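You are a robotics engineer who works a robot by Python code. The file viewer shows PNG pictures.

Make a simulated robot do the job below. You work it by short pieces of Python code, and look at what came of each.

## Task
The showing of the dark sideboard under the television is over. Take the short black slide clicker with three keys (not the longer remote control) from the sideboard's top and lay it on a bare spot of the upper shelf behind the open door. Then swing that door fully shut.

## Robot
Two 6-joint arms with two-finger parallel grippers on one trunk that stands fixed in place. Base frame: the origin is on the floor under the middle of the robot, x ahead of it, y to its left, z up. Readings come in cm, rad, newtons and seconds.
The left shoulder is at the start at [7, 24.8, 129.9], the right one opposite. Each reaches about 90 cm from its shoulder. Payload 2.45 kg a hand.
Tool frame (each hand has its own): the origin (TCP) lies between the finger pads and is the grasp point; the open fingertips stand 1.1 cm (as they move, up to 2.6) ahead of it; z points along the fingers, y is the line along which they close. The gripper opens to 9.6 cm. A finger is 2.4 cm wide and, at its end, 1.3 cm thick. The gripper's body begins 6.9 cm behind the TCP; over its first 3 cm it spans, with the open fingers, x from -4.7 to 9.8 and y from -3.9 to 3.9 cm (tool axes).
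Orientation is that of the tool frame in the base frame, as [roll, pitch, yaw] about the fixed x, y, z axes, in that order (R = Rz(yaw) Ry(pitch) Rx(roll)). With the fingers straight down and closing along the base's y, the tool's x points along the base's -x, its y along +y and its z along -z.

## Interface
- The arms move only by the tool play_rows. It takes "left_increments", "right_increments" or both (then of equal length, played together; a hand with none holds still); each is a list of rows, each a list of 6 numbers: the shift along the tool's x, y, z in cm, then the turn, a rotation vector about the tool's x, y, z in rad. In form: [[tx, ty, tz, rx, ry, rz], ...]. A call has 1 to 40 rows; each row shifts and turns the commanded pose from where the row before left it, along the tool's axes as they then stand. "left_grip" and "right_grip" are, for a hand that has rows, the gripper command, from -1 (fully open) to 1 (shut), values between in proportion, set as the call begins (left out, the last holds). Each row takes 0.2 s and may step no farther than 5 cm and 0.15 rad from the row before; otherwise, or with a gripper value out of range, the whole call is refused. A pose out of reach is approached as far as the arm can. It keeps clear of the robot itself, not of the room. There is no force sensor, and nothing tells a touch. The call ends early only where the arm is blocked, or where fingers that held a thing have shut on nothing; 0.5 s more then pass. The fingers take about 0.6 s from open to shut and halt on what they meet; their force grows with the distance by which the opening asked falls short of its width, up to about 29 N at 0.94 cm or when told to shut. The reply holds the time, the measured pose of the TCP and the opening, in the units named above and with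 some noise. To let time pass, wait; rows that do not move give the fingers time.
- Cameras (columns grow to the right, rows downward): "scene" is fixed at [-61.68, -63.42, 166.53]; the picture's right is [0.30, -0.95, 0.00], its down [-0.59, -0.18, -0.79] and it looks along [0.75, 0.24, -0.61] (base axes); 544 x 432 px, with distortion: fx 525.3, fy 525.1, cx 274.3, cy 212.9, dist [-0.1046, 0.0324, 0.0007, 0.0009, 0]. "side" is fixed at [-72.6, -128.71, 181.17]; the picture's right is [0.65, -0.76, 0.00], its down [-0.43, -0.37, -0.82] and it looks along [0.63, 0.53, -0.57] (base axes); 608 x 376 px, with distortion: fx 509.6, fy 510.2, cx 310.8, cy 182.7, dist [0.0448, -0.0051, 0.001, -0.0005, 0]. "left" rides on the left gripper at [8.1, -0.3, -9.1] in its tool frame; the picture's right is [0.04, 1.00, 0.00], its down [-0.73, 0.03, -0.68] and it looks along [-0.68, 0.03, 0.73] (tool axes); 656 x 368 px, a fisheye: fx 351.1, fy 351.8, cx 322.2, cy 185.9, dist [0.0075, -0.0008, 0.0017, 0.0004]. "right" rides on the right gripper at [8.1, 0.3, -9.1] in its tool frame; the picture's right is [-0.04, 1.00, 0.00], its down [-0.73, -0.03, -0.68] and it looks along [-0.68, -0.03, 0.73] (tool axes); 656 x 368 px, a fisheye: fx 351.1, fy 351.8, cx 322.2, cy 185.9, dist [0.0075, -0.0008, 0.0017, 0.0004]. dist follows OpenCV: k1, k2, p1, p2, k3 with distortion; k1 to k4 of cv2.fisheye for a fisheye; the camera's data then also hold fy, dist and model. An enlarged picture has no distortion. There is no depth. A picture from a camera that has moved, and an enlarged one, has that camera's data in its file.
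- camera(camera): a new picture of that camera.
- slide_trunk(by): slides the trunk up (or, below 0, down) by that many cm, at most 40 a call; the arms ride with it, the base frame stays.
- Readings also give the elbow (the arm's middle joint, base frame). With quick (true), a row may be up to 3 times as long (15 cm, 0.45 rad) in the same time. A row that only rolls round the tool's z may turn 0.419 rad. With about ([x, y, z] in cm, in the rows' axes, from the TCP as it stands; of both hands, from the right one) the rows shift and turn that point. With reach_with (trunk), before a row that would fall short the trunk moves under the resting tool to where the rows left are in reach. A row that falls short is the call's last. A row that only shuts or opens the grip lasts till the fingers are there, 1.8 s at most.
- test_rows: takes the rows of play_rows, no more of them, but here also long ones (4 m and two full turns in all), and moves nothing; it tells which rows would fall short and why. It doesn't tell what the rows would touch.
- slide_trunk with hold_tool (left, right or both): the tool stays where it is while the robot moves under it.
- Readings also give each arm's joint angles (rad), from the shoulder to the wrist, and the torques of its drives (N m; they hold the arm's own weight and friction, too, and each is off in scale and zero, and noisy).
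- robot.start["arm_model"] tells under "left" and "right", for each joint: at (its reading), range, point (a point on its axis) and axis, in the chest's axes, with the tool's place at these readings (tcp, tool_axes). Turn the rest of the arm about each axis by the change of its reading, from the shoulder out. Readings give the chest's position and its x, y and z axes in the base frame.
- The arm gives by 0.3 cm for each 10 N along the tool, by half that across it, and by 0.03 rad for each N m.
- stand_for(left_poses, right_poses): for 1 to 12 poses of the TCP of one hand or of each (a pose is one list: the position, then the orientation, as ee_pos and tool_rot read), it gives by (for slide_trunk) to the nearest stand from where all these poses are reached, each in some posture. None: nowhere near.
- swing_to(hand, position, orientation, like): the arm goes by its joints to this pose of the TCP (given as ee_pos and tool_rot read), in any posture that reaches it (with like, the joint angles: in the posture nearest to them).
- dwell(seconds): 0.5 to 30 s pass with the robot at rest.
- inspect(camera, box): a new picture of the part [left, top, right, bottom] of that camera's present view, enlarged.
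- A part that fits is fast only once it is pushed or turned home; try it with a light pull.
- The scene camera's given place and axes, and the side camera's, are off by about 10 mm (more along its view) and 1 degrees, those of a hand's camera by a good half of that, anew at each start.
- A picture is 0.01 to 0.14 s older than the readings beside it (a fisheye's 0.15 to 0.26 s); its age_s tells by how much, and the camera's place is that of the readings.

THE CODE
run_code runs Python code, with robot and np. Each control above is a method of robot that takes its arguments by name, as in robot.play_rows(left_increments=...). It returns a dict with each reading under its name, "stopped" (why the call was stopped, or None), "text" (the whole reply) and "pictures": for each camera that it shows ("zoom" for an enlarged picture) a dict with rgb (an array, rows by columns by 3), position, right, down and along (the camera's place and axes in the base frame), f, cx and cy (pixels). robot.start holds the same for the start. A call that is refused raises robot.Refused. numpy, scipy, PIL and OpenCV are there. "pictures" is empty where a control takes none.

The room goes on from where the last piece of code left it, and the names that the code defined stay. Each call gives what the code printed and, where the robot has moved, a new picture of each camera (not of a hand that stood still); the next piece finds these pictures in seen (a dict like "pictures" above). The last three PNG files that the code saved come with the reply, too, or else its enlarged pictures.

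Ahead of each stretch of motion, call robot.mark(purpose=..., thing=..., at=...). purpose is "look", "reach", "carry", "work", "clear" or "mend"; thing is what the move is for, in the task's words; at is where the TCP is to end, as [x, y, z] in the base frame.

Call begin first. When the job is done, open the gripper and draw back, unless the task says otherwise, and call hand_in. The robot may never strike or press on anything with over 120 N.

Request:
begin()

```text
The code runs in /workdir/runs/start0.
t: 0.0
left_ee_pos: [56.37, 24.76, 96.0]
left_tool_rot: [3.141, -0.001, -3.142]
left_gripper_width: 9.61
left_joint angles: [2.054, 0.002, 0.0, 1.681, -0.002, -0.37, 0.0]
left_joint torques: [21.62, -0.27, 1.21, -2.69, 0.17, -0.12, 0.04]
left_elbow: [41.65, 24.75, 144.73]
right_ee_pos: [32.45, -41.5, 95.98]
right_tool_rot: [3.14, -0.002, -3.14]
right_gripper_width: 9.6
right_joint angles: [2.423, 1.187, 0.0, 2.351, 1.21, 0.84, -2.077]
right_joint torques: [9.79, -11.19, -1.43, 1.28, 0.16, 0.03, -0.04]
right_elbow: [18.72, -59.54, 138.24]
trunk travel left (down, up): [-78.3, 5.7]
chest position: [0.44, -0.14, 129.85]
chest axes: [[1.0, 0.0002, -0.0035], [-0.0002, 1.0, 0.0014], [0.0035, -0.0014, 1.0]]
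at 0 s; pictures: scene, right, left, side
```

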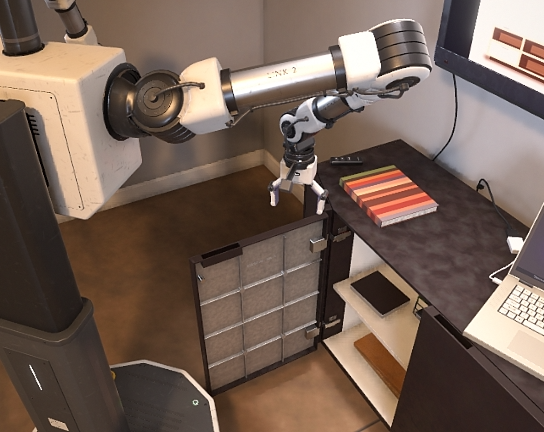

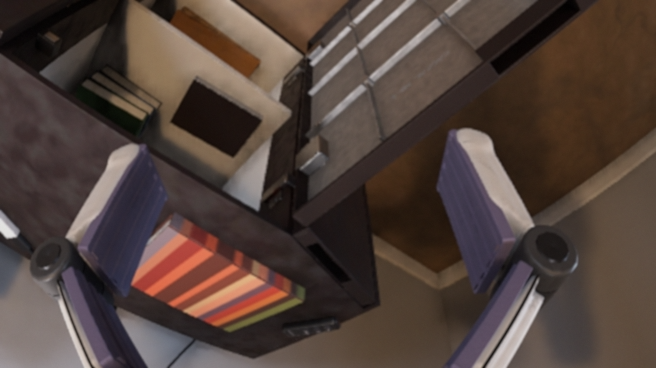

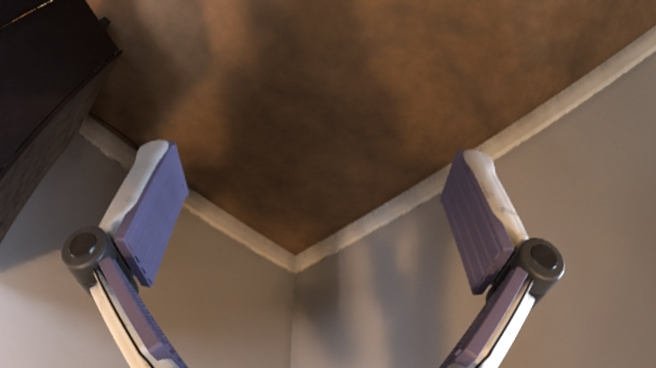

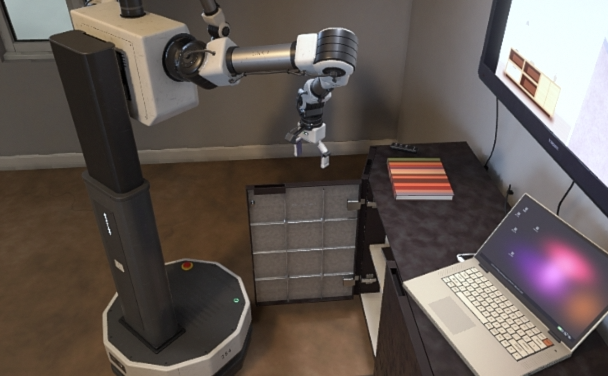

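```python
from PIL import Image
import cv2
print(robot.start.keys())
print(robot.start['arm_model'])
for k,v in robot.start['pictures'].items():
    print(k,{a:(b if a!='rgb' else b.shape) for a,b in v.items()})
r=robot.inspect(camera='scene',box=[310,135,400,205]); Image.fromarray(r['pictures']['zoom']['rgb']).save('a.png')
z1=r['pictures']['zoom']
print({a:(b if a!='rgb' else b.shape) for a,b in z1.items()})
r=robot.inspect(camera='side',box=[360,120,460,185]); Image.fromarray(r['pictures']['zoom']['rgb']).save('b.png')
z2=r['pictures']['zoom']
r=robot.inspect(camera='right',box=[255,290,375,360]); Image.fromarray(r['pictures']['zoom']['rgb']).save('c.png')
z3=r['pictures']['zoom']
```

```text
dict_keys(['stopped', 'text', 't', 'left_ee_pos', 'left_tool_rot', 'left_gripper_width', 'left_joint angles', 'left_joint torques', 'left_elbow', 'right_ee_pos', 'right_tool_rot', 'right_gripper_width', 'right_joint angles', 'right_joint torques', 'right_elbow', 'trunk travel left (down, up)', 'chest position', 'chest axes', 'pictures', 'arm_model'])
{'left': {'at': [2.05513, 0.00122, 0.0, 1.68128, -0.00087, -0.37001, -0.00017], 'range': [[-1.15192, 2.96706], [-0.40143, 2.56563], [0.0, 0.0], [0.03491, 2.51327], [-2.86234, 2.86234], [-2.00713, 2.00713], [-3.00197, 3.00197]], 'point': [[6.55, 17.77, 0.02], [6.55, 25.0, 0.01], [16.51, 25.02, 5.3], [41.2, 25.06, 14.89], [47.75, 25.05, 6.77], [55.55, 25.03, -12.9], [55.59, 25.02, -18.4]], 'axis': [[0.0, -1.0, 0.0014], [-0.4686, 0.0012, 0.8834], [0.0, 0.0, 0.0], [-0.001, 1.0, -0.0019], [-0.3684, 0.0014, 0.9297], [0.0002, -1.0, 0.0016], [-0.0073, 0.0016, 1.0]], 'slides': [False, False, False, False, False, False, False], 'tcp': [55.7, 24.99, -33.56], 'tool_axes': [[-1.0, 0.0, -0.0073], [0.0, 1.0, -0.0016], [0.0073, -0.0016, -1.0]]}, 'right':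 {'at': [2.42304, 1.18665, 0.0, 2.35113, 1.20899, 0.83985, -2.07694], 'range': [[-1.15192, 2.96706], [-0.40143, 2.56563], [0.0, 0.0], [0.03491, 2.51327], [-2.86234, 2.86234], [-2.00713, 2.00713], [-3.00197, 3.00197]], 'point': [[6.55, -17.42, 0.07], [6.55, -24.65, 0.08], [9.32, -35.1, 3.29], [18.13, -59.47, 8.73], [23.94, -55.03, 1.3], [31.63, -41.25, -12.8], [31.66, -41.25, -18.3]], 'axis': [[0.0, -1.0, 0.0014], [0.755, -0.0009, -0.6557], [0.0, 0.0, 0.0], [0.6079, 0.3758, 0.6995], [0.3637, 0.6513, -0.666], [-0.8753, 0.4836, -0.0051], [0.0055, -0.0005, -1.0]], 'slides': [False, False, False, False, False, False, False], 'tcp': [31.75, -41.26, -33.46], 'tool_axes': [[-1.0, -0.0014, -0.0055], [-0.0014, 1.0, -0.0006], [0.0055, -0.0005, -1.0]]}}
scene {'position': array([-61.68, -63.42, 166.53]), 'right': array([ 0.2982, -0.9545,  0.    ]), 'down': array([-0.5869, -0.1834, -0.7886]), 'along': array([ 0.7528,  0.2352, -0.6148]), 'f': 525.3, 'cx': 274.3, 'cy': 212.9, 'fy': 525.1, 'dist': array([-0.1046,  0.0324,  0.0007,  0.0009,  0.    ]), 'model': 'radial', 'age_s': 0.073, 'rgb': (432, 544, 3)}
right {'position': array([ 24.24, -41.2 , 105.13]), 'right': array([0.0397, 0.9993, 0.0016]), 'down': array([ 0.7349, -0.0303,  0.6776]), 'along': array([ 0.677 , -0.0257, -0.7355]), 'f': 351.1, 'cx': 322.2, 'cy': 185.9, 'fy': 351.8, 'dist': array([ 0.0075, -0.0008,  0.0017,  0.0004]), 'model': 'fisheye', 'age_s': 0.192, 'rgb': (368, 656, 3)}
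left {'position': array([ 48.21,  24.4 , 104.95]), 'right': array([-4.100e-02,  9.992e-01,  1.000e-04]), 'down': array([0.7328, 0.0301, 0.6798]), 'along': array([ 0.6792,  0.028 , -0.7334]), 'f': 351.1, 'cx': 322.2, 'cy': 185.9, 'fy': 351.8, 'dist': array([ 0.0075, -0.0008,  0.0017,  0.0004]), 'model': 'fisheye', 'age_s': 0.217, 'rgb': (368, 656, 3)}
side {'position': array([ -72.6 , -128.71,  181.17]), 'right': array([ 0.6453, -0.7639,  0.    ]), 'down': array([-0.4329, -0.3656, -0.824 ]), 'along': array([ 0.6295,  0.5317, -0.5666]), 'f': 509.6, 'cx': 310.8, 'cy': 182.7, 'fy': 510.2, 'dist': array([ 0.0448, -0.0051,  0.001 , -0.0005,  0.    ]), 'model': 'radial', 'age_s': 0.071, 'rgb': (376, 608, 3)}
{'position': array([-61.68, -63.42, 166.53]), 'right': array([ 0.2982, -0.9545,  0.    ]), 'down': array([-0.5869, -0.1834, -0.7886]), 'along': array([ 0.7528,  0.2352, -0.6148]), 'f': 3143.0, 'cx': -213.9, 'cy': 476.3, 'age_s': 0.073, 'rgb': (435, 544, 3)}
at 0 s; pictures: a.png, b.png, c.png
```

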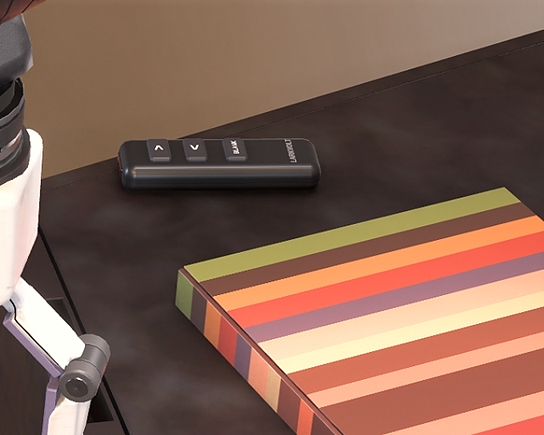

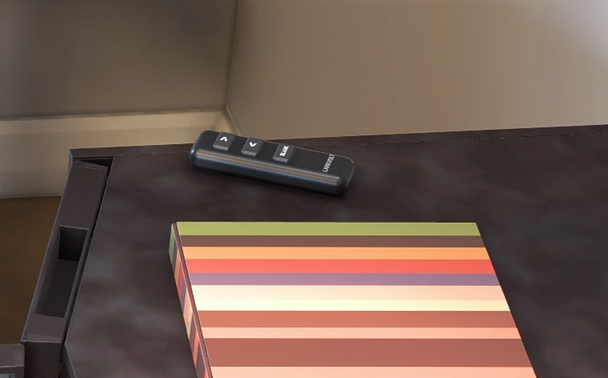

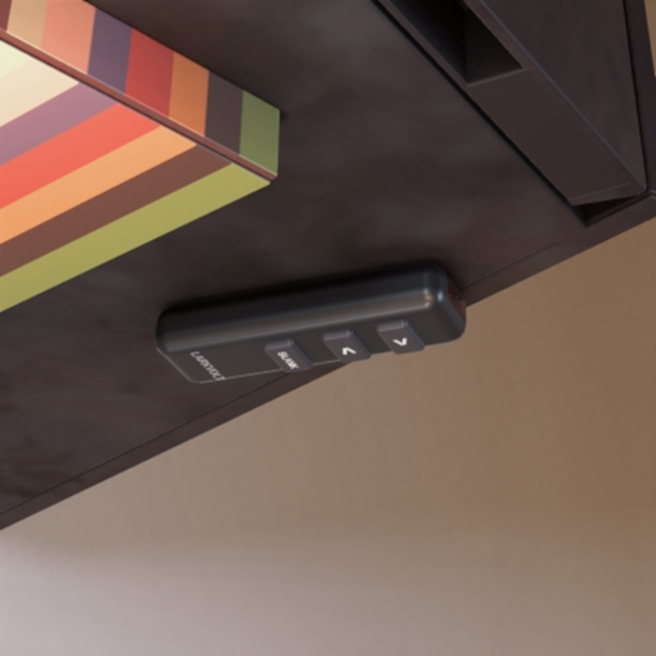

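```python
S0=robot.start['pictures']
def ray(p,u,v):
    if 'dist' in p:
        K=np.array([[p['f'],0,p['cx']],[0,p.get('fy',p['f']),p['cy']],[0,0,1.]])
        pt=np.array([[[u,v]]],float)
        if p['model']=='fisheye': x,y=cv2.fisheye.undistortPoints(pt,K,np.array(p['dist'],float))[0,0]
        else: x,y=cv2.undistortPoints(pt,K,np.array(p['dist'],float))[0,0]
    else:
        x=(u-p['cx'])/p['f']; y=(v-p['cy'])/p.get('fy',p['f'])
    d=x*np.array(p['right'])+y*np.array(p['down'])+np.array(p['along'])
    return np.array(p['position'],float),d/np.linalg.norm(d)
def proj(p,X):
    X=np.atleast_2d(np.array(X,float))-p['position']
    c=np.stack([X@p['right'],X@p['down'],X@p['along']],1)
    if 'dist' in p:
        K=np.array([[p['f'],0,p['cx']],[0,p.get('fy',p['f']),p['cy']],[0,0,1.]])
        if p['model']=='fisheye': return cv2.fisheye.projectPoints(c[None],np.zeros(3),np.zeros(3),K,np.array(p['dist'],float))[0].reshape(-1,2)
        return cv2.projectPoints(c,np.zeros(3),np.zeros(3),K,np.array(p['dist'],float))[0].reshape(-1,2)
    return np.stack([p['cx']+p['f']*c[:,0]/c[:,2],p['cy']+p.get('fy',p['f'])*c[:,1]/c[:,2]],1)
def tri(*obs):
    A=np.zeros((3,3));b=np.zeros(3);rs=[]
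    for p,u,v in obs:
        o,d=ray(p,u,v);M=np.eye(3)-np.outer(d,d);A+=M;b+=M@o;rs.append((o,M))
    X=np.linalg.solve(A,b)
    return X,[round(float(np.linalg.norm(M@(X-o))),2) for o,M in rs]
def onz(p,u,v,z):
    o,d=ray(p,u,v);return o+d*(z-o[2])/d[2]
def zoom(cam,box,fn):
    z=robot.inspect(camera=cam,box=box)['pictures']['zoom'];Image.fromarray(z['rgb']).save(fn);return z
np.set_printoptions(precision=2,suppress=True)
print('key1',tri((z1,159,148),(z2,224,139),(z3,401,342)))
print('key2',tri((z1,195,148),(z2,253,144),(z3,348,351)))
print('key3',tri((z1,235,148),(z2,284,151),(z3,288,360)))
print('book corner',tri((z1,185,266),(z2,177,223),(z3,270,182)))
z4=zoom('scene',[300,220,460,420],'a.png')
z5=zoom('right',[30,0,330,230],'b.png')
z6=zoom('side',[235,160,425,330],'c.png')
```

```text
key1 (array([ 81.04, -41.45,  79.23]), [2.4, 1.38, 1.11])
key2 (array([ 81.75, -43.25,  79.18]), [2.42, 1.43, 1.09])
key3 (array([ 82.3, -45.3,  79.2]), [2.41, 1.43, 1.07])
book corner (array([ 69.93, -44.98,  79.44]), [2.22, 1.21, 1.07])
at 0 s; pictures: a.png, b.png, c.png
```

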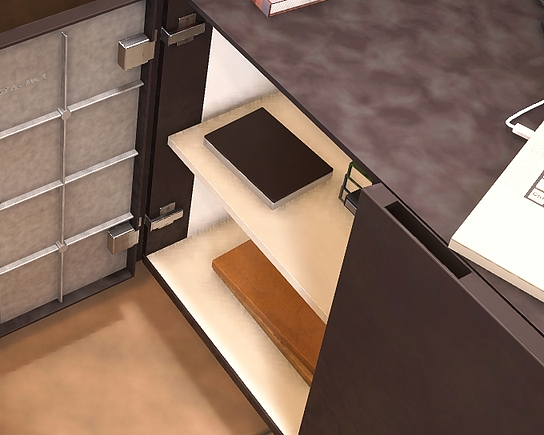

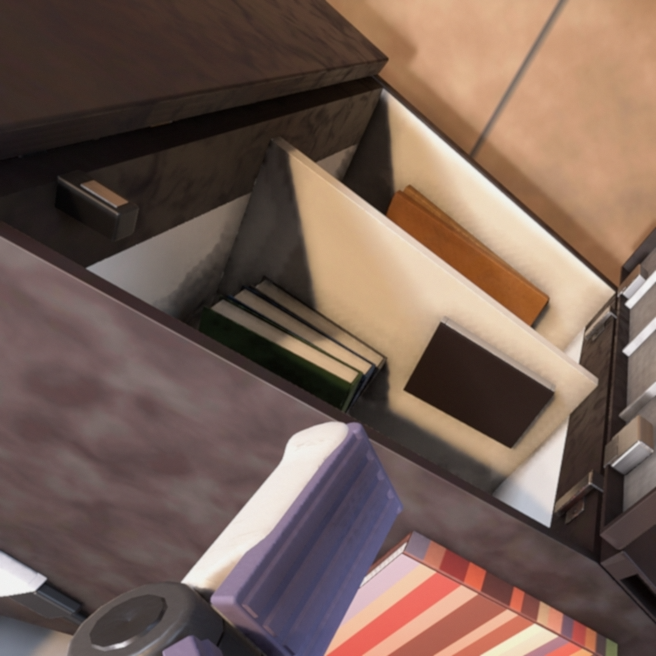

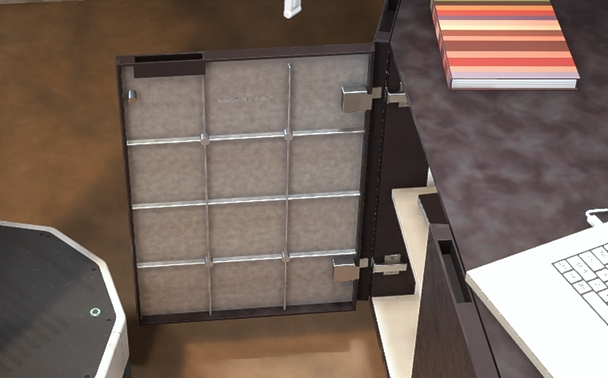

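```python
z7=zoom('scene',[255,140,345,225],'a.png')
z8=zoom('side',[270,110,370,175],'b.png')
z9=zoom('scene',[180,205,370,400],'c.png')
```

```text
at 0 s; pictures: a.png, b.png, c.png
```

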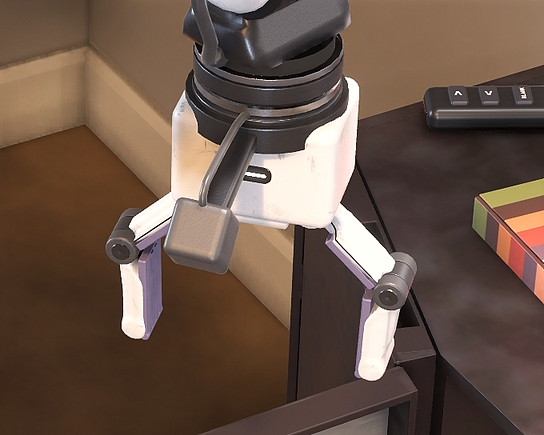

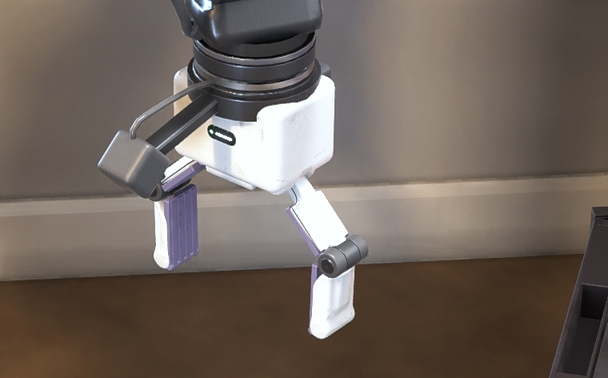

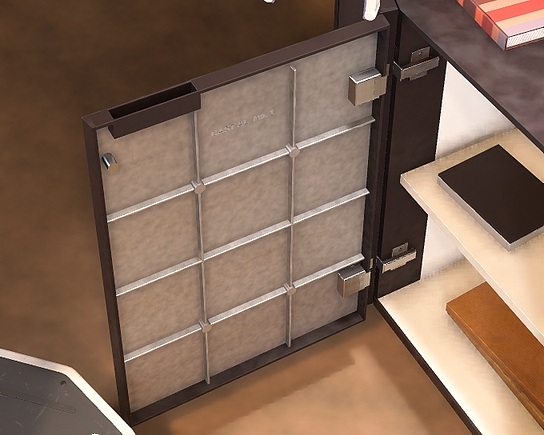

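```python
z10=zoom('right',[270,0,510,240],'a.png')
z11=zoom('right',[120,195,400,368],'b.png')
z12=zoom('scene',[320,130,480,250],'c.png')
```

```text
at 0 s; pictures: a.png, b.png, c.png
```

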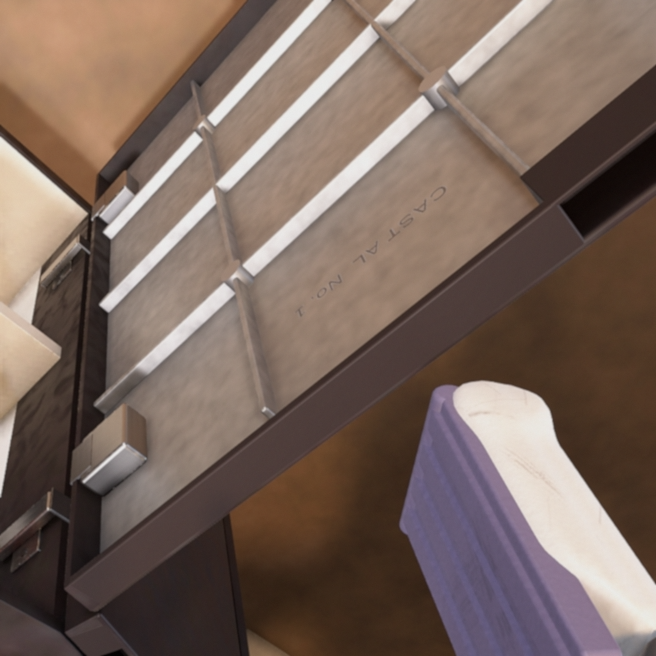

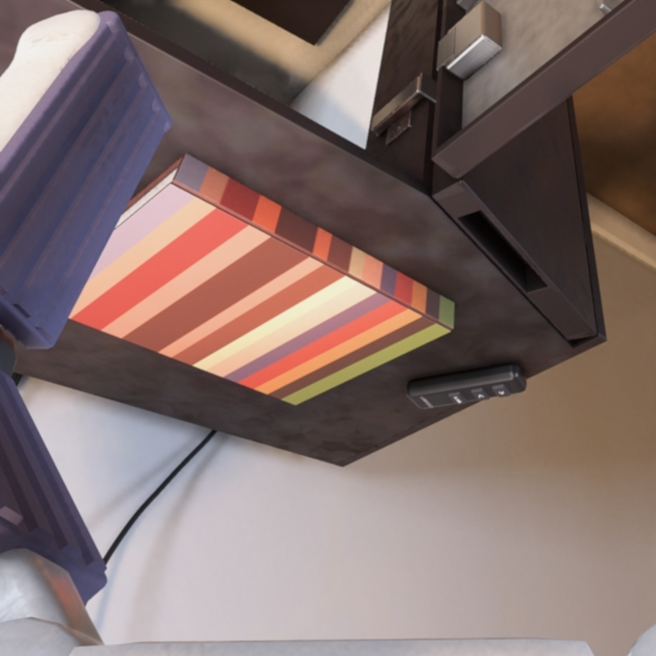

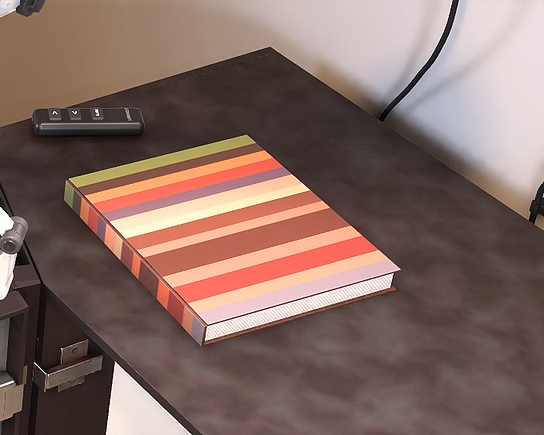

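```python
from scipy.optimize import least_squares
from scipy.spatial.transform import Rotation as Ro
sc,sd,rt='scene','side','right'
obs={
'key1':[(sc,z1,159,148),(sd,z2,224,139),(rt,z3,401,342)],
'key3':[(sc,z1,235,148),(sd,z2,284,151),(rt,z3,288,360)],
'bkA':[(sc,z1,185,266),(sd,z2,177,223),(rt,z3,270,182)],
'bkB':[(sc,z1,505,187),(sd,z2,476,223),(rt,z11,296,405)],
'bkC':[(sc,z12,207,325),(sd,z6,450,78),(rt,z11,173,181)],
'bkD':[(sc,z12,400,270),(sd,z6,580,77)],
'topback':[(sc,z12,270,47),(rt,z11,342,465),(sd,S0['side'],466,142)],
'n1':[(sc,z9,293,150),(sd,z6,288,134),(rt,z10,238,274)],
'n2':[(sc,z9,198,187),(sd,z6,205,138),(rt,z10,437,85)],
'n3':[(sc,z9,290,288),(sd,z6,286,256),(rt,z10,203,125)],
'n4':[(sc,z9,206,326),(sd,z6,209,260)],
'shelfL':[(sc,z4,168,137),(rt,z5,597,381),(sd,z6,391,190)],
'bb1':[(sc,z4,204,137),(rt,z5,554,396)],
'bb2':[(sc,z4,274,204),(rt,z5,441,322)],
'bb3':[(sc,z4,333,170),(rt,z5,404,389)],
'bb4':[(sc,z4,262,107),(rt,z5,512,448)],
'fL1':[(sc,z7,146,340),(sd,z8,168,270)],
'fL2':[(sc,z7,162,308),(sd,z8,198,252)],
'knR':[(sc,z7,389,298),(sd,z8,327,266),(rt,S0['right'],47,258)],
'knL':[(sc,z7,120,251),(rt,S0['right'],552,246)],
}
names=list(obs)
def corr(p,c):
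    q=dict(p);R=Ro.from_rotvec(c[3:]).as_matrix()
    q['position']=np.array(p['position'])+c[:3]
    for k in('right','down','along'):q[k]=R@np.array(p[k])
    return q
X0=np.array([tri(*[(p,u,v) for c,p,u,v in obs[n]])[0] for n in names])
ci={sc:0,sd:1,rt:2}
tcp0=np.array(robot.start['right_ee_pos'])
def res(x):
    C=x[:18].reshape(3,6);X=dict(zip(names,x[18:].reshape(-1,3)));r=[]
    for n in names:
        for c,p,u,v in obs[n]:
            o,d=ray(corr(p,C[ci[c]]),u,v);w=X[n]-o;r+=list(np.cross(d,w/np.linalg.norm(w))/(0.0008 if c!=rt else 0.003))
    for i in range(3):
        s=1 if i<2 else .55
        r+=list(C[i,:3]/(0.8*s))+list(C[i,3:]/(0.012*s))
    r+=list((X['fL1']-(tcp0+[-1.1,4.8,-1.1]))/.2)+list((X['fL2']-(tcp0+[1.1,4.8,-1.1]))/.2)
    r+=[((X['knR'][1]+X['knL'][1])/2-tcp0[1])/.08,(X['knR'][0]-X['knL'][0])/.08,(X['knR'][2]-X['knL'][2])/.08]
    for a,b in [('bkA','bkB'),('bkA','bkC'),('bkC','bkD'),('n1','n2'),('n3','n4'),('bb1','bb2'),('bb2','bb3'),('bb3','bb4')]: r.append((X[a][2]-X[b][2])/.1)
    for a,b in [('n1','n3'),('n2','n4')]: r+=list((X[a][:2]-X[b][:2])/.15)
    return np.array(r)
s=least_squares(res,np.r_[np.zeros(18),X0.ravel()])
C=s.x[:18].reshape(3,6);print(np.round(C[:,:3],2),np.degrees(C[:,3:]),s.cost)
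X=dict(zip(names,s.x[18:].reshape(-1,3)))
for n in names: print(n,X[n],tri(*[(corr(p,C[ci[c]]),u,v) for c,p,u,v in obs[n]])[1])
```

```text
[[-0.56 -0.35  1.1 ]
 [ 0.74 -0.12 -0.57]
 [ 0.7   0.79 -1.24]] [[-0.02 -0.49 -0.84]
 [-0.14  0.14 -0.14]
 [ 0.13 -0.14 -0.16]] 21.8379586453444
key1 [ 84.61 -41.73  77.57] [0.04, 0.02, 0.02]
key3 [ 85.9  -45.7   77.53] [0.06, 0.03, 0.02]
bkA [ 73.25 -45.31  77.72] [0.03, 0.03, 0.01]
bkB [ 85.79 -60.29  77.72] [0.04, 0.01, 0.05]
bkC [ 54.89 -60.29  77.72] [0.08, 0.04, 0.04]
bkD [ 67.72 -75.38  77.7 ] [0.14, 0.14]
topback [108.   -60.64  75.25] [0.12, 0.04, 0.09]
n1 [ 47.19 -34.77  58.23] [0.08, 0.04, 0.11]
n2 [ 37.11 -24.79  58.23] [0.11, 0.1, 0.02]
n3 [ 47.2  -34.79  29.39] [0.1, 0.08, 0.07]
n4 [ 37.1  -24.82  29.39] [0.04, 0.04]
shelfL [ 60.61 -47.92  44.03] [0.19, 0.18, 0.09]
bb1 [ 61.27 -53.42  45.36] [0.21, 0.21]
bb2 [ 50.68 -65.36  45.37] [0.04, 0.04]
bb3 [ 59.71 -72.97  45.39] [0.02, 0.02]
bb4 [ 70.14 -61.03  45.4 ] [0.08, 0.08]
fL1 [ 31.19 -36.53  94.94] [0.01, 0.01]
fL2 [ 33.55 -36.6   95.04] [0.04, 0.04]
knR [ 30.72 -47.67  99.98] [0.1, 0.08, 0.06]
knL [ 30.7  -35.45  99.92] [0.02, 0.02]
at 0 s; pictures: none, as the robot has not moved
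```

```python
cS=lambda p:corr(p,C[0]); cD=lambda p:corr(p,C[1]); cR=lambda p:corr(p,C[2])
ZT=75.2
print('top edge',onz(cR(z5),0,235,ZT),onz(cR(z5),330,418,ZT),onz(cR(z11),433,197,ZT),onz(cR(z11),605,338,ZT),onz(cS(z4),192,5,ZT),onz(cS(z4),372,178,ZT))
print('top corner',tri((cR(z11),605,338),(cD(z2),70,149)))
print('shelf',onz(cR(z5),273,140,44),onz(cR(z5),597,381,44), onz(cS(z4),168,137,44),onz(cS(z4),325,312,44))
print('books', [onz(cR(z5),u,v,44) for u,v in[(268,280),(386,360),(215,297)]])
print('door top free inner',tri((cS(z9),92,127),(cD(z6),116,65)),'outer',tri((cS(z9),83,116),(cD(z6),116,56)))
print('door top hinge inner',tri((cS(z7),418,391),(cD(z6),374,51),(cR(z10),66,588)),'outer',tri((cS(z7),402,366),(cD(z6),374,43),(cR(z10),95,611)))
print('door bottom free inner',tri((cS(z9),131,426),(cD(z6),139,325)))
print('bottom shelf left',tri((cS(z4),146,257),(cD(z6),372,297),(cR(z5),615,290)))
print('right door top corner',tri((cS(z4),361,190),(cD(z6),429,224)),tri((cS(z4),381,183),(cD(z6),449,224)))
z13=zoom('scene',[400,270,490,370],'a.png')
z14=zoom('side',[350,225,450,325],'b.png')
z15=zoom('right',[0,0,170,150],'c.png')
```

```text
top edge [ 31.93 -74.02  75.2 ] [ 43.94 -62.17  75.2 ] [ 60.16 -45.49  75.2 ] [ 79.85 -32.6   75.2 ] [ 54.91 -50.1   75.2 ] [ 30.04 -74.98  75.2 ]
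top corner (array([ 79.58, -32.61,  75.48]), [0.12, 0.12])
shelf [ 32.38 -76.51  44.  ] [ 60.39 -47.82  44.  ] [ 60.85 -47.9   44.  ] [ 35.04 -74.2   44.  ]
books [array([ 45.51, -84.22,  44.  ]), array([ 56.11, -74.57,  44.  ]), array([ 47.17, -91.49,  44.  ])]
door top free inner (array([ 26.63, -15.97,  75.49]), [0.2, 0.2]) outer (array([ 28.39, -14.05,  75.32]), [0.1, 0.1])
door top hinge inner (array([ 56.3 , -45.14,  75.25]), [0.04, 0.02, 0.03]) outer (array([ 58.29, -43.76,  75.21]), [0.09, 0.05, 0.05])
door bottom free inner (array([ 26.49, -16.27,  15.36]), [0.32, 0.32])
bottom shelf left (array([ 59.38, -46.41,  16.33]), [0.0, 0.12, 0.12])
right door top corner (array([ 28.38, -73.98,  74.71]), [0.03, 0.03]) (array([ 30.06, -76.04,  74.74]), [0.04, 0.04])
at 0 s; pictures: a.png, b.png, c.png
```

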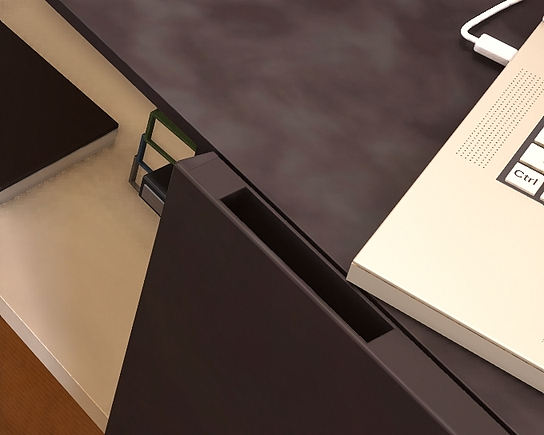

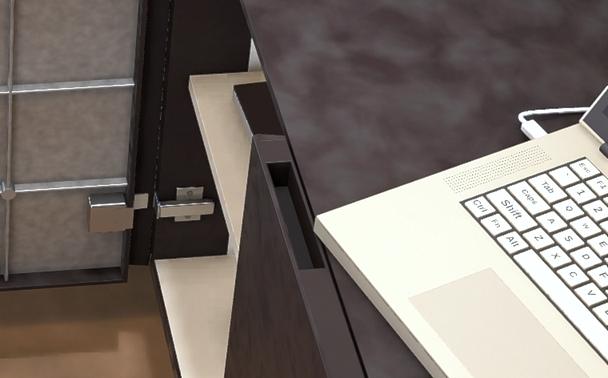

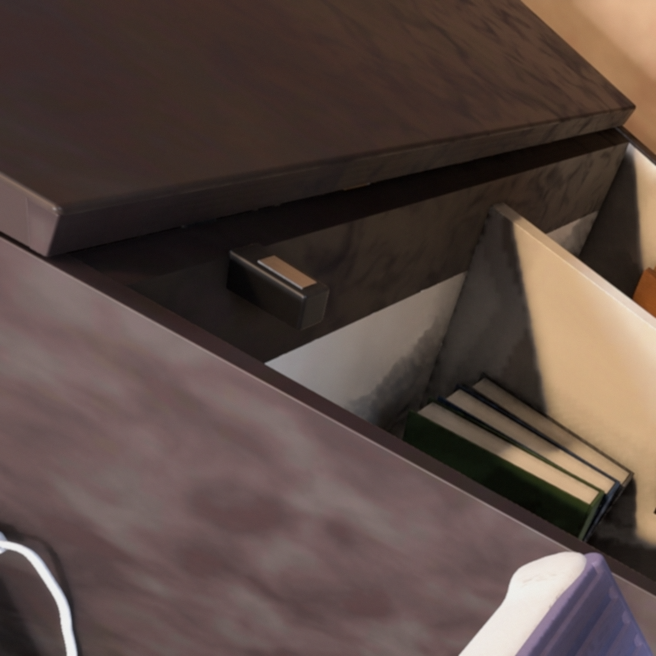

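```python
# silhouette fit of a rounded box
sil={'z1':(cS(z1),[(119,160),(121,183),(130,189),(220,189),(310,187),(320,178),(319,155),(308,139),(270,139),(130,140)]),
'z2':(cD(z2),[(190,155),(195,167),(260,180),(335,194),(348,186),(354,167),(346,157),(310,149),(208,130),(197,137)]),
'z3':(cR(z3),[(156,330),(166,309),(300,283),(430,262),(447,272),(466,312),(458,337),(240,376),(195,383),(165,356)])}
def sdf(P,x):
    cx,cy,z0,ps,L,W,H,r=x
    R=Ro.from_euler('z',ps).as_matrix();q=np.abs((P-[cx,cy,z0+H/2])@R)-(np.array([L,W,H])/2-r)
    return np.linalg.norm(np.maximum(q,0),axis=1)+np.minimum(q.max(1),0)-r
def rs(x):
    r=[]
    for p,pts in sil.values():
        for u,v in pts:
            o,d=ray(p,u,v);t0=(np.array([85.7,-45,76])-o)@d
            r.append(sdf(o+np.outer(t0+np.linspace(-8,8,641),d),x).min())
    return np.array(r+[(x[7]-.6)*.3])
f=least_squares(rs,[85.7,-45,75.3,-1.25,11,3.5,2,.6],diff_step=1e-4);print(f.x,np.degrees(f.x[3]),np.abs(f.fun).max())
CL=f.x.copy()
AM=robot.start['arm_model']['right']
def fk(q,chest,axes=np.eye(3),AM=AM):
    R=np.eye(3);t=np.zeros(3);pts=[]
    for i in range(7):
        p=np.array(AM['point'][i]);a=np.array(AM['axis'][i],float);pts.append(R@p+t)
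        if np.linalg.norm(a)<.5: continue
        Ri=Ro.from_rotvec(a/np.linalg.norm(a)*(q[i]-AM['at'][i])).as_matrix()
        t=t+R@(p-Ri@p);R=R@Ri
    A=np.array(axes).T
    return A@(R@np.array(AM['tcp'])+t)+chest,A@R@np.array(AM['tool_axes']).T,np.array(pts)@A.T+chest
ch0=np.array(robot.start['chest position']);ax0=np.array(robot.start['chest axes'])
q0=np.array(robot.start['right_joint angles'])
print(fk(q0,ch0,ax0))
def Rtool(psi,th,roll=0):
    psi,th=np.radians([psi,th])
    z=np.array([np.cos(psi)*np.cos(th),np.sin(psi)*np.cos(th),-np.sin(th)])
    y=np.array([np.sin(psi),-np.cos(psi),0]);x=np.cross(y,z)
    return np.stack([x,y,z],1)@Ro.from_euler('z',roll,degrees=True).as_matrix()
print(Rtool(0,30))
eul=lambda R:list(Ro.from_matrix(R).as_euler('xyz'))
for th in(25,35,45):
  for psi in(-72,-62,-56,-50,-45):
    print(th,psi,[robot.stand_for(right_poses=[[84.8,-43.2,77.7]+eul(Rtool(psi,th,ro))])['text'][:90] for ro in (0,)])
```

```text
[ 85.84 -44.92  75.49  -1.26  10.89   3.19   1.76   0.61] -72.01039748702514 0.11339652377823373
(array([ 32.06, -41.34,  96.21]), array([[-1., -0.,  0.],
       [-0.,  1.,  0.],
       [-0.,  0., -1.]]), array([[  6.99, -17.56, 129.87],
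       [  7.  , -24.79, 129.87],
       [  9.78, -35.24, 133.06],
       [ 18.6 , -59.62, 138.42],
       [ 24.39, -55.17, 130.98],
       [ 32.03, -41.37, 116.88],
       [ 32.04, -41.36, 111.38]]))
[[ 0.5   0.    0.87]
 [ 0.   -1.    0.  ]
 [ 0.87  0.   -0.5 ]]
25 -72 ['by: None']
25 -62 ['by: None']
25 -56 ['by: None']
25 -50 ['by: None']
25 -45 ['by: -40.0']
35 -72 ['by: None']
35 -62 ['by: None']
35 -56 ['by: None']
35 -50 ['by: None']
35 -45 ['by: None']
45 -72 ['by: None']
45 -62 ['by: None']
45 -56 ['by: None']
45 -50 ['by: None']
45 -45 ['by: None']
at 0 s; pictures: scene, side
```

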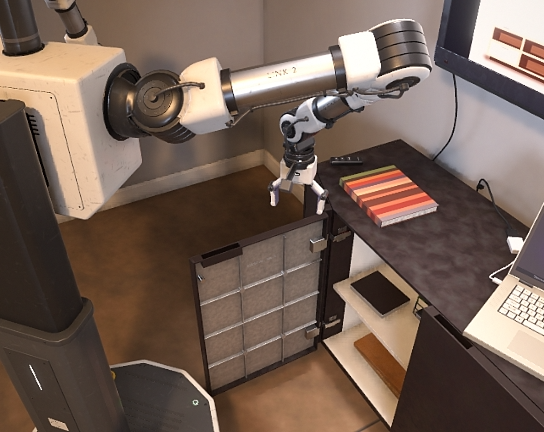

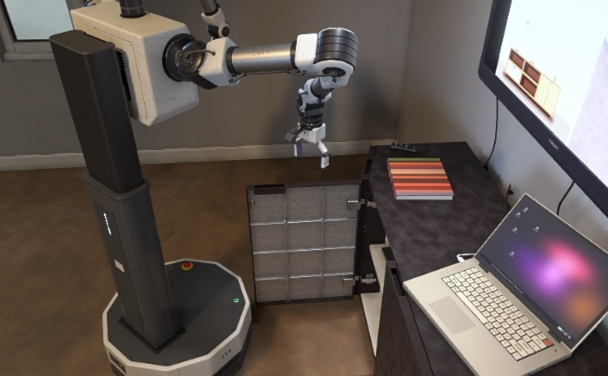

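```python
def pose(r,h='right'): return np.array(r[h+'_ee_pos'],float),Ro.from_euler('xyz',r[h+'_tool_rot']).as_matrix()
def rows_from(p,R,poses):
    out=[]
    for p2,R2 in poses:
        out.append([float(v) for v in np.r_[R.T@(np.array(p2)-p),Ro.from_matrix(R.T@R2).as_rotvec()]]);p,R=np.array(p2),R2
    return out
p0,R0=pose(robot.start)
for ro in (0,180):
  for psi in(-45,-50,-56,-62):
    R=Rtool(psi,25,ro);P=np.array([84.8,-43.2,77.7+40])
    W=P-20.7*R[:,2]
    Rm=Rtool(-90,80,0)
    t=robot.test_rows(right_increments=rows_from(p0,R0,[([50,-42,105],Rm if ro==0 else R0),(P,R)]))
    print(ro,psi,round(np.linalg.norm(W-[7,-24.8,129.9]),1),t['text'])
```

```text
0 -45 64.8 right hand would fall short: row 1, 2 (row 1: joint 6 at its end (1 is at the shoulder); short by 10.1 cm and 0.803 rad; another posture of the arm reaches the last pose; with reach_with the robot looks for a place from which the rows are in reach)
0 -50 66.0 right hand would fall short: row 1, 2 (row 1: joint 6 at its end (1 is at the shoulder); short by 10.1 cm and 0.803 rad; another posture of the arm reaches the last pose; with reach_with the robot looks for a place from which the rows are in reach)
0 -56 67.5 right hand would fall short: row 1, 2 (row 1: joint 6 at its end (1 is at the shoulder); short by 10.1 cm and 0.803 rad; another posture of the arm reaches the last pose; with reach_with the robot looks for a place from which the rows are in reach)
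0 -62 69.1 right hand would fall short: row 1, 2 (row 1: joint 6 at its end (1 is at the shoulder); short by 10.1 cm and 0.803 rad; another posture of the arm reaches the last pose; with reach_with the robot looks for a place from which the rows are in reach)
180 -45 64.8 every row is in reach
180 -50 66.0 every row is in reach
180 -56 67.5 every row is in reach
180 -62 69.1 every row is in reach
at 0 s; pictures: scene, side
```

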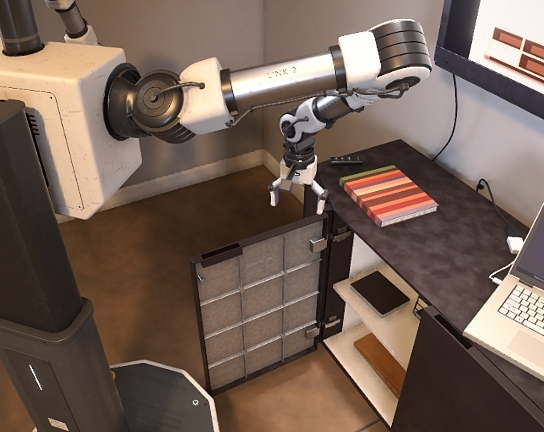

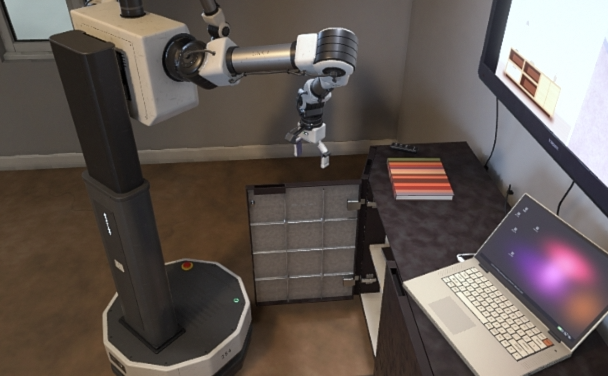

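```python
lo=np.array(AM['range'])[:,0];hi=np.array(AM['range'])[:,1];idx=[0,1,3,4,5,6]
def ik(P,R,chest,qi,bounded=True):
    def f(x):
        q=np.zeros(7);q[idx]=x;p,Rr,_=fk(q,chest,ax0)
        return np.r_[p-P,20*Ro.from_matrix(Rr.T@R).as_rotvec()]
    x0=np.array(qi)[idx]
    s=least_squares(f,np.clip(x0,lo[idx]+1e-3,hi[idx]-1e-3),bounds=(lo[idx],hi[idx])) if bounded else least_squares(f,x0,method='lm')
    q=np.zeros(7);q[idx]=s.x;return q,np.linalg.norm(s.fun)
def allik(P,R,chest,n=30):
    rg=np.random.default_rng(0);sol=[]
    for i in range(n):
        q,e=ik(np.array(P,float),R,chest,lo+(hi-lo)*rg.random(7))
        if e<.05 and not any(np.abs(q-s).max()<.05 for s in sol): sol.append(q)
    return sol
chz=lambda z:np.array([.44,-.14,z])
O=np.array([60.0,-45.4,0]);ea=np.array([-.704,-.710,0]);eb=np.array([.710,-.704,0])
F=lambda a,b,z:O+a*ea+b*eb+[0,0,z]
toF=lambda P:np.stack([(np.array(P)-O)@ea,(np.array(P)-O)@eb,np.array(P)[...,2]],-1)
for nm,P,R,zs in[('grasp',[84.8,-43.2,77.7],Rtool(-56,25),93),('mid',F(20,-12,88),Rtool(-50,30),93),('front',F(28,-8,55),Rtool(-50,25),93),('place',F(30,8,46.3),Rtool(-50,25),93)]:
    print(nm,P)
    for q in allik(P,R,chz(zs)):
        pts=fk(q,chz(zs),ax0)[2];print('  ',q,'elbow',pts[3],toF(pts[3]),'wrist',pts[5],toF(pts[5]))
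```

```text
grasp [84.8, -43.2, 77.7]
   [ 1.73  0.04  0.    0.57 -1.34 -0.85 -1.4 ] elbow [ 44.55 -26.45  95.89] [ -2.58 -24.31  95.89] wrist [ 74.33 -27.68  86.44] [-22.67  -2.3   86.44]
   [1.73 0.04 0.   0.57 1.8  0.85 1.74] elbow [ 44.55 -26.44  95.9 ] [ -2.58 -24.31  95.9 ] wrist [ 74.33 -27.68  86.44] [-22.67  -2.3   86.44]
mid [ 37.4  -51.15  88.  ]
front [ 34.61 -59.65  55.  ]
   [ 1.7   1.06  0.    2.13 -0.11  1.61  2.96] elbow [ 25.75 -57.49  92.36] [ 32.69 -15.81  92.36] wrist [ 22.57 -45.31  63.74] [ 26.28 -26.64  63.74]
   [ 2.42  2.09  0.    2.13  2.71 -1.26 -1.29] elbow [ -2.95 -57.48  77.09] [ 52.89 -36.19  77.09] wrist [ 22.57 -45.31  63.74] [ 26.28 -26.64  63.74]
   [ 2.42  2.09  0.    2.13 -0.44  1.27  1.85] elbow [ -2.94 -57.49  77.11] [ 52.89 -36.18  77.11] wrist [ 22.57 -45.31  63.74] [ 26.28 -26.64  63.74]
place [ 44.56 -72.33  46.3 ]
   [ 2.92  2.33  0.    1.41  2.71 -0.7  -1.56] elbow [  4.31 -52.09  67.16] [ 43.95 -34.83  67.16] wrist [ 32.53 -57.99  55.04] [ 28.28 -10.64  55.04]
   [ 2.92  2.33  0.    1.41 -0.44  0.7   1.58] elbow [  4.31 -52.09  67.17] [ 43.96 -34.83  67.17] wrist [ 32.52 -57.99  55.04] [ 28.28 -10.64  55.04]
at 0 s; pictures: none, as the robot has not moved
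```

```python
for zs in(88,95,102):
  for th in(25,35):
    for psi in(-45,-60,-70,-80):
        R=Rtool(psi,th);P=F(30,8,46.3);d=np.array([np.cos(np.radians(psi)),np.sin(np.radians(psi)),0])
        o=[]
        for PP in(P,P-14*d+[0,0,8]):
            q,e=ik(PP,R,chz(zs),[1.4,.8,0,1.6,0,1.3,3.0],False);pts=fk(q,chz(zs),ax0)[2]
            o.append((q[idx],round(e,2),toF(pts[3]).round(0),toF(pts[5]).round(0)))
        print(zs,th,psi,*o[0],'|',*o[1])
```

```text
88 25 -45 [ 1.62  0.99  1.56 -0.19  1.09  3.1 ] 0.0 [ 30. -15.  86.] [ 30. -11.  55.] | [ 2.09  1.57  2.15 -0.37  1.41  2.37] 1.68 [ 48. -25.  85.] [ 28. -25.  61.]
88 25 -60 [1.61 0.86 1.55 0.2  1.1  3.1 ] 0.0 [ 26. -15.  86.] [ 25. -10.  55.] | [1.9  1.02 2.17 0.17 1.58 2.91] 0.0 [ 32. -16.  92.] [ 21. -24.  63.]
88 25 -70 [1.6  0.78 1.51 0.47 1.07 3.08] 0.0 [ 23. -15.  86.] [22. -9. 55.] | [1.87 0.75 2.1  0.53 1.5  3.12] 0.0 [ 22. -15.  93.] [ 16. -22.  63.]
88 25 -80 [1.59 0.71 1.45 0.74 1.04 3.03] 0.0 [ 20. -15.  85.] [19. -7. 55.] | [1.85 0.58 1.98 0.84 1.36 3.16] 0.0 [ 15. -16.  94.] [ 11. -19.  63.]
88 35 -45 [ 1.76  1.07  1.58 -0.17  0.84  2.95] 0.0 [ 33. -16.  88.] [30. -9. 58.] | [ 2.19  1.57  2.17 -0.15  1.34  2.24] 3.38 [ 48. -24.  85.] [ 26. -24.  63.]
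88 35 -60 [1.74 0.94 1.57 0.21 0.89 2.96] 0.0 [ 29. -15.  89.] [26. -8. 58.] | [2.13 1.23 2.19 0.2  1.4  2.6 ] 0.0 [ 39. -19.  92.] [ 22. -22.  66.]
88 35 -70 [1.71 0.86 1.54 0.47 0.89 2.95] 0.0 [ 26. -15.  88.] [23. -7. 58.] | [2.01 0.88 2.12 0.52 1.34 2.94] 0.0 [ 27. -15.  95.] [ 17. -20.  66.]
88 35 -80 [1.69 0.79 1.48 0.74 0.87 2.92] 0.0 [ 23. -14.  88.] [20. -6. 58.] | [1.97 0.68 2.01 0.82 1.22 3.04] 0.0 [ 20. -16.  96.] [ 12. -17.  66.]
95 25 -45 [ 1.32  0.8   1.33 -0.08  1.08  3.35] 0.0 [ 24. -16.  85.] [ 30. -11.  55.] | [ 1.62  1.09  2.   -0.26  1.51  2.98] 0.0 [ 34. -16.  93.] [ 30. -25.  63.]
95 25 -60 [1.34 0.71 1.33 0.29 1.02 3.28] 0.0 [ 21. -16.  86.] [ 25. -10.  55.] | [1.61 0.77 1.99 0.27 1.52 3.22] 0.0 [ 22. -15.  93.] [ 21. -24.  63.]
95 25 -70 [1.35 0.65 1.28 0.56 0.97 3.21] 0.0 [ 19. -16.  85.] [22. -9. 55.] | [1.63 0.6  1.92 0.58 1.41 3.3 ] 0.0 [ 16. -15.  94.] [ 16. -22.  63.]
95 25 -80 [1.34 0.6  1.21 0.84 0.92 3.1 ] 0.0 [ 17. -16.  85.] [19. -7. 55.] | [1.64 0.48 1.81 0.88 1.27 3.27] 0.0 [ 11. -16.  94.] [ 11. -19.  63.]
95 35 -45 [ 1.43  0.86  1.37 -0.16  0.86  3.29] 0.0 [ 26. -15.  89.] [30. -9. 58.] | [ 1.88  1.34  2.04 -0.25  1.21  2.66] 0.0 [ 42. -20.  95.] [ 30. -23.  66.]
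95 35 -60 [1.45 0.78 1.37 0.23 0.83 3.21] 0.0 [ 23. -15.  89.] [26. -8. 58.] | [1.75 0.9  2.03 0.22 1.33 3.06] 0.0 [ 27. -15.  96.] [ 22. -22.  66.]
95 35 -70 [1.44 0.72 1.33 0.51 0.79 3.14] 0.0 [ 21. -15.  88.] [23. -7. 58.] | [1.74 0.71 1.96 0.52 1.24 3.18] 0.0 [ 20. -15.  97.] [ 17. -20.  66.]
95 35 -80 [1.43 0.67 1.26 0.81 0.76 3.03] 0.0 [ 19. -15.  88.] [20. -6. 58.] | [1.74 0.57 1.85 0.82 1.12 3.19] 0.0 [ 15. -15.  97.] [ 12. -17.  66.]
102 25 -45 [1.04 0.65 1.02 0.05 0.98 3.48] 0.0 [ 22. -19.  84.] [ 30. -11.  55.] | [ 1.32  0.8   1.78 -0.08  1.53  3.31] 0.0 [ 25. -16.  93.] [ 30. -25.  63.]
102 25 -60 [1.07 0.59 1.02 0.43 0.9  3.35] 0.0 [ 19. -19.  84.] [ 25. -10.  55.] | [1.38 0.6  1.78 0.37 1.43 3.4 ] 0.0 [ 17. -16.  93.] [ 21. -24.  63.]
102 25 -70 [1.08 0.54 0.96 0.71 0.84 3.22] 0.0 [ 18. -19.  84.] [22. -9. 55.] | [1.41 0.48 1.71 0.65 1.3  3.39] 0.0 [ 12. -17.  94.] [ 16. -22.  63.]
102 25 -80 [1.07 0.51 0.86 1.04 0.8  3.03] 0.0 [ 16. -20.  83.] [19. -7. 55.] | [1.43 0.39 1.59 0.93 1.18 3.31] 0.0 [  9. -18.  94.] [ 11. -19.  63.]
102 35 -45 [ 1.14  0.71  1.09 -0.08  0.81  3.49] 0.0 [ 23. -17.  87.] [30. -9. 58.] | [ 1.46  0.92  1.84 -0.16  1.31  3.18] 0.0 [ 28. -15.  96.] [ 30. -23.  66.]
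102 35 -60 [1.17 0.64 1.09 0.32 0.72 3.35] 0.0 [ 20. -17.  88.] [26. -8. 58.] | [1.49 0.69 1.83 0.27 1.26 3.31] 0.0 [ 20. -15.  97.] [ 22. -22.  66.]
102 35 -70 [1.18 0.6  1.04 0.63 0.67 3.22] 0.0 [ 18. -18.  87.] [23. -7. 58.] | [1.51 0.57 1.77 0.56 1.15 3.33] 0.0 [ 15. -16.  97.] [ 17. -20.  66.]
102 35 -80 [1.17 0.56 0.96 0.98 0.63 3.02] 0.0 [ 17. -18.  87.] [20. -6. 58.] | [1.53 0.47 1.66 0.85 1.03 3.28] 0.0 [ 11. -17.  97.] [ 12. -17.  66.]
at 0 s; pictures: none, as the robot has not moved
```

```python
z16=zoom('side',[130,0,390,180],'a.png')
z17=zoom('scene',[230,0,450,200],'b.png')
z18=zoom('side',[80,220,330,376],'c.png')
print('base corner',tri((cS(S0['scene']),195.5,402),(cD(S0['side']),236.5,300)))
print('room corner',onz(S0['left'],296,256,0))
```

```text
base corner (array([ 16.92, -15.75,  26.56]), [0.08, 0.08])
room corner [194.48  17.07   0.  ]
at 0 s; pictures: a.png, b.png, c.png
```

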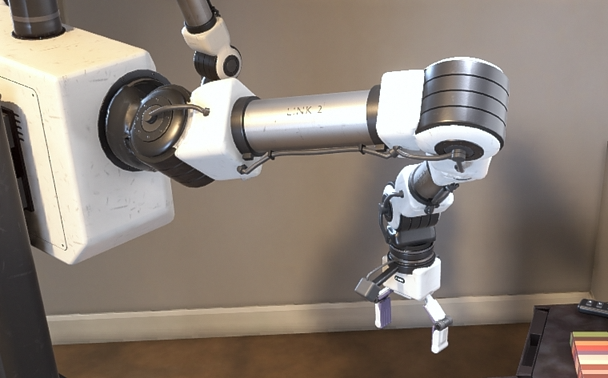

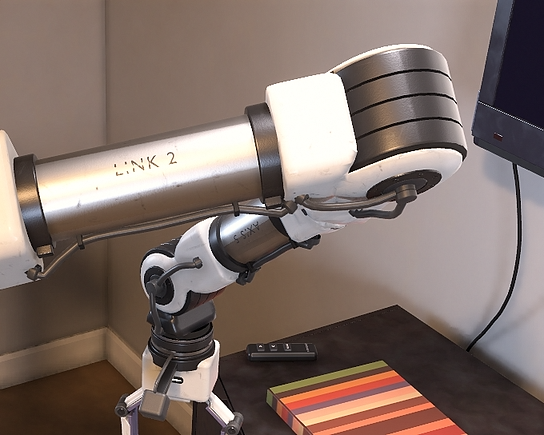

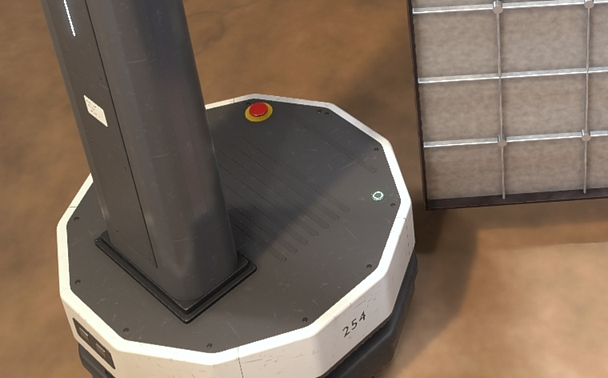

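```python
from scipy.interpolate import CubicSpline, PchipInterpolator
def chain(lst,q):
    for nm,P,R,zs in lst:
        q,e=ik(np.array(P,float),R,chz(zs),q,False);pts=fk(q,chz(zs),ax0)[2]
        print(f'{nm:7s}',np.round(P,1),q[idx],'e%.2f'%e,'marg %.2f'%np.minimum(q-lo,hi-q)[idx].min(),'el',toF(pts[3]).round(0),'wr',toF(pts[5]).round(0))
    return q
Rg=Rtool(-60,27)
qs=allik([66,-38,94],Rg,chz(129.85));print(qs)
qf=[q for q in qs if q[5]<0][0]
for s_ in np.linspace(0,1,6): print(fk(q0+(qf-q0)*s_,ch0,ax0)[0])
q=chain([('swing',[66,-38,94],Rg,129.85),('slide',[66,-38,94],Rg,112),('slide',[66,-38,94],Rg,94),('pre',[81,-41,84],Rg,94),('grasp',[83.7,-44.6,77.8],Rg,94),('lift',[82,-44.6,84],Rg,94),
('t1',F(5,5,86),Rtool(-72,29),94),('t2',F(19,-5,85),Rtool(-90,33),94),('t3',F(26,-10,77),Rtool(-98,35),94),('t4',F(27,-9,66),Rtool(-90,32),94),('t5',F(27.5,-3,55),Rtool(-76,28),94),('t6',F(30,7,49),Rtool(-70,27),94),('place',F(30.5,8.3,46.4),Rtool(-70,27),94),('out',F(24,-7,55),Rtool(-75,35),94),('up',F(24,-7,82),Rtool(-75,35),121)],qf)
HG=np.array([58.2,-43.7,0])
def doorpt(ang,r,off,z):
    a=np.radians(ang);u=np.array([np.cos(a),np.sin(a),0]);n=np.array([np.sin(a),-np.cos(a),0]);return HG+r*u+off*n+[0,0,z]
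q=chain([('over',doorpt(135,32,0,83),Rtool(-100,50),121),('d0',doorpt(135,32,3,72),Rtool(-110,55),121),('d1',doorpt(158,32,2,72),Rtool(-100,55),121),('d2',doorpt(180,32,2,72),Rtool(-90,55),121),('d3',doorpt(202,32,2,72),Rtool(-80,55),121),('d4',doorpt(225,32,2,72),Rtool(-70,55),121),('d4',doorpt(225,32,2,72),Rtool(-45,55),121)],q)
```

```text
[array([ 1.71, -0.06,  0.  ,  1.41, -1.87, -0.98, -0.32]), array([ 1.71, -0.06,  0.  ,  1.41,  1.27,  0.98,  2.82])]
[ 32.06 -41.34  96.21]
[ 45.09 -43.27  96.32]
[ 49.9  -38.88  94.72]
[ 48.8  -38.42  90.85]
[ 52.87 -42.59  90.1 ]
[ 66. -38.  94.]
swing   [ 66 -38  94] [ 1.71 -0.06  1.41 -1.87 -0.98 -0.32] e0.00 marg 0.34 el [ -5. -27. 132.] wr [-14. -19. 103.]
slide   [ 66 -38  94] [ 2.15 -0.07  1.68 -1.75 -0.91 -0.51] e0.00 marg 0.33 el [ -3. -31. 130.] wr [-14. -19. 103.]
slide   [ 66 -38  94] [ 2.5  -0.07  1.68 -1.46 -0.87 -0.97] e0.00 marg 0.33 el [  3. -36. 122.] wr [-14. -19. 103.]
pre     [ 81 -41  84] [ 1.96  0.01  0.88 -1.33 -0.91 -1.29] e0.00 marg 0.41 el [ -2. -27. 105.] wr [-23.  -6.  93.]
grasp   [ 83.7 -44.6  77.8] [ 1.71  0.06  0.53 -1.27 -0.9  -1.43] e0.00 marg 0.46 el [ -2. -24.  96.] wr [-22.  -1.  87.]
lift    [ 82.  -44.6  84. ] [ 1.92  0.06  0.78 -1.33 -0.89 -1.37] e0.00 marg 0.46 el [ -1. -25. 104.] wr [-21.  -3.  93.]
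t1      [ 60.  -52.5  86. ] [ 2.42  0.31  1.77 -1.78 -1.05 -0.77] e0.00 marg 0.55 el [ 12. -26. 119.] wr [ -3. -11.  96.]
t2      [ 43.1 -55.4  85. ] [ 2.65  0.61  2.15 -1.79 -1.41 -0.56] e0.00 marg 0.31 el [ 26. -25. 120.] wr [  7. -17.  96.]
t3      [ 34.6 -56.8  77. ] [ 2.59  0.94  2.31 -1.96 -1.64 -0.35] e0.00 marg 0.21 el [ 34. -21. 111.] wr [ 12. -20.  89.]
t4      [ 34.6 -58.2  66. ] [ 2.16  0.87  2.23 -2.26 -1.51 -0.11] e0.00 marg 0.28 el [ 28. -16. 105.] wr [ 15. -21.  77.]
t5      [ 38.5 -62.8  55. ] [ 1.74  0.75  1.92 -2.56 -1.33  0.03] e0.00 marg 0.31 el [ 21. -14.  96.] wr [ 18. -19.  65.]
t6      [ 43.8 -71.6  49. ] [ 1.51  0.74  1.46 -2.66 -1.02  0.01] e0.00 marg 0.21 el [ 21. -15.  89.] wr [ 22. -10.  58.]
place   [ 44.4 -72.9  46.4] [ 1.4   0.69  1.32 -2.62 -0.94  0.04] e0.00 marg 0.24 el [ 20. -15.  86.] wr [23. -8. 56.]
out     [ 38.1 -57.5  55. ] [ 1.78  0.68  2.04 -2.51 -1.28  0.08] e0.00 marg 0.35 el [ 19. -15.  97.] wr [ 15. -22.  67.]
up      [ 38.1 -57.5  82. ] [ 1.78  0.68  2.04 -2.51 -1.28  0.08] e0.00 marg 0.35 el [ 19. -15. 124.] wr [ 15. -22.  94.]
over    [ 35.6 -21.1  83. ] [ 1.96 -0.69  2.04 -3.76  0.42  2.98] e0.00 marg -0.90 el [-14. -49. 129.] wr [-11. -42.  99.]
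d0      [ 37.7 -19.   72. ] [ 1.64 -0.48  1.7  -3.92  0.54  3.19] e0.00 marg -1.06 el [-13. -41. 120.] wr [-14. -39.  89.]
d1      [ 29.3 -29.9  72. ] [ 1.56 -0.26  2.07 -5.05  0.59  4.06] e0.00 marg -2.19 el [-10. -33. 118.] wr [  1. -40.  89.]
d2      [ 26.2 -41.7  72. ] [ 1.49  0.23  2.18 -5.57  0.98  3.99] e0.00 marg -2.71 el [  3. -20. 115.] wr [ 13. -35.  89.]
d3      [ 27.8 -53.8  72. ] [ 1.57  0.74  2.06 -5.87  1.04  3.48] e0.00 marg -3.01 el [ 21. -15. 118.] wr [ 22. -27.  89.]
d4      [ 34.2 -64.9  72. ] [ 1.67  0.97  1.75 -5.97  0.75  3.07] e0.00 marg -3.11 el [ 30. -15. 120.] wr [ 27. -15.  89.]
d4      [ 34.2 -64.9  72. ] [ 1.7   1.14  1.76 -6.44  0.71  2.9 ] e0.00 marg -3.58 el [ 36. -17. 120.] wr [ 32. -16.  89.]
at 0 s; pictures: none, as the robot has not moved
```

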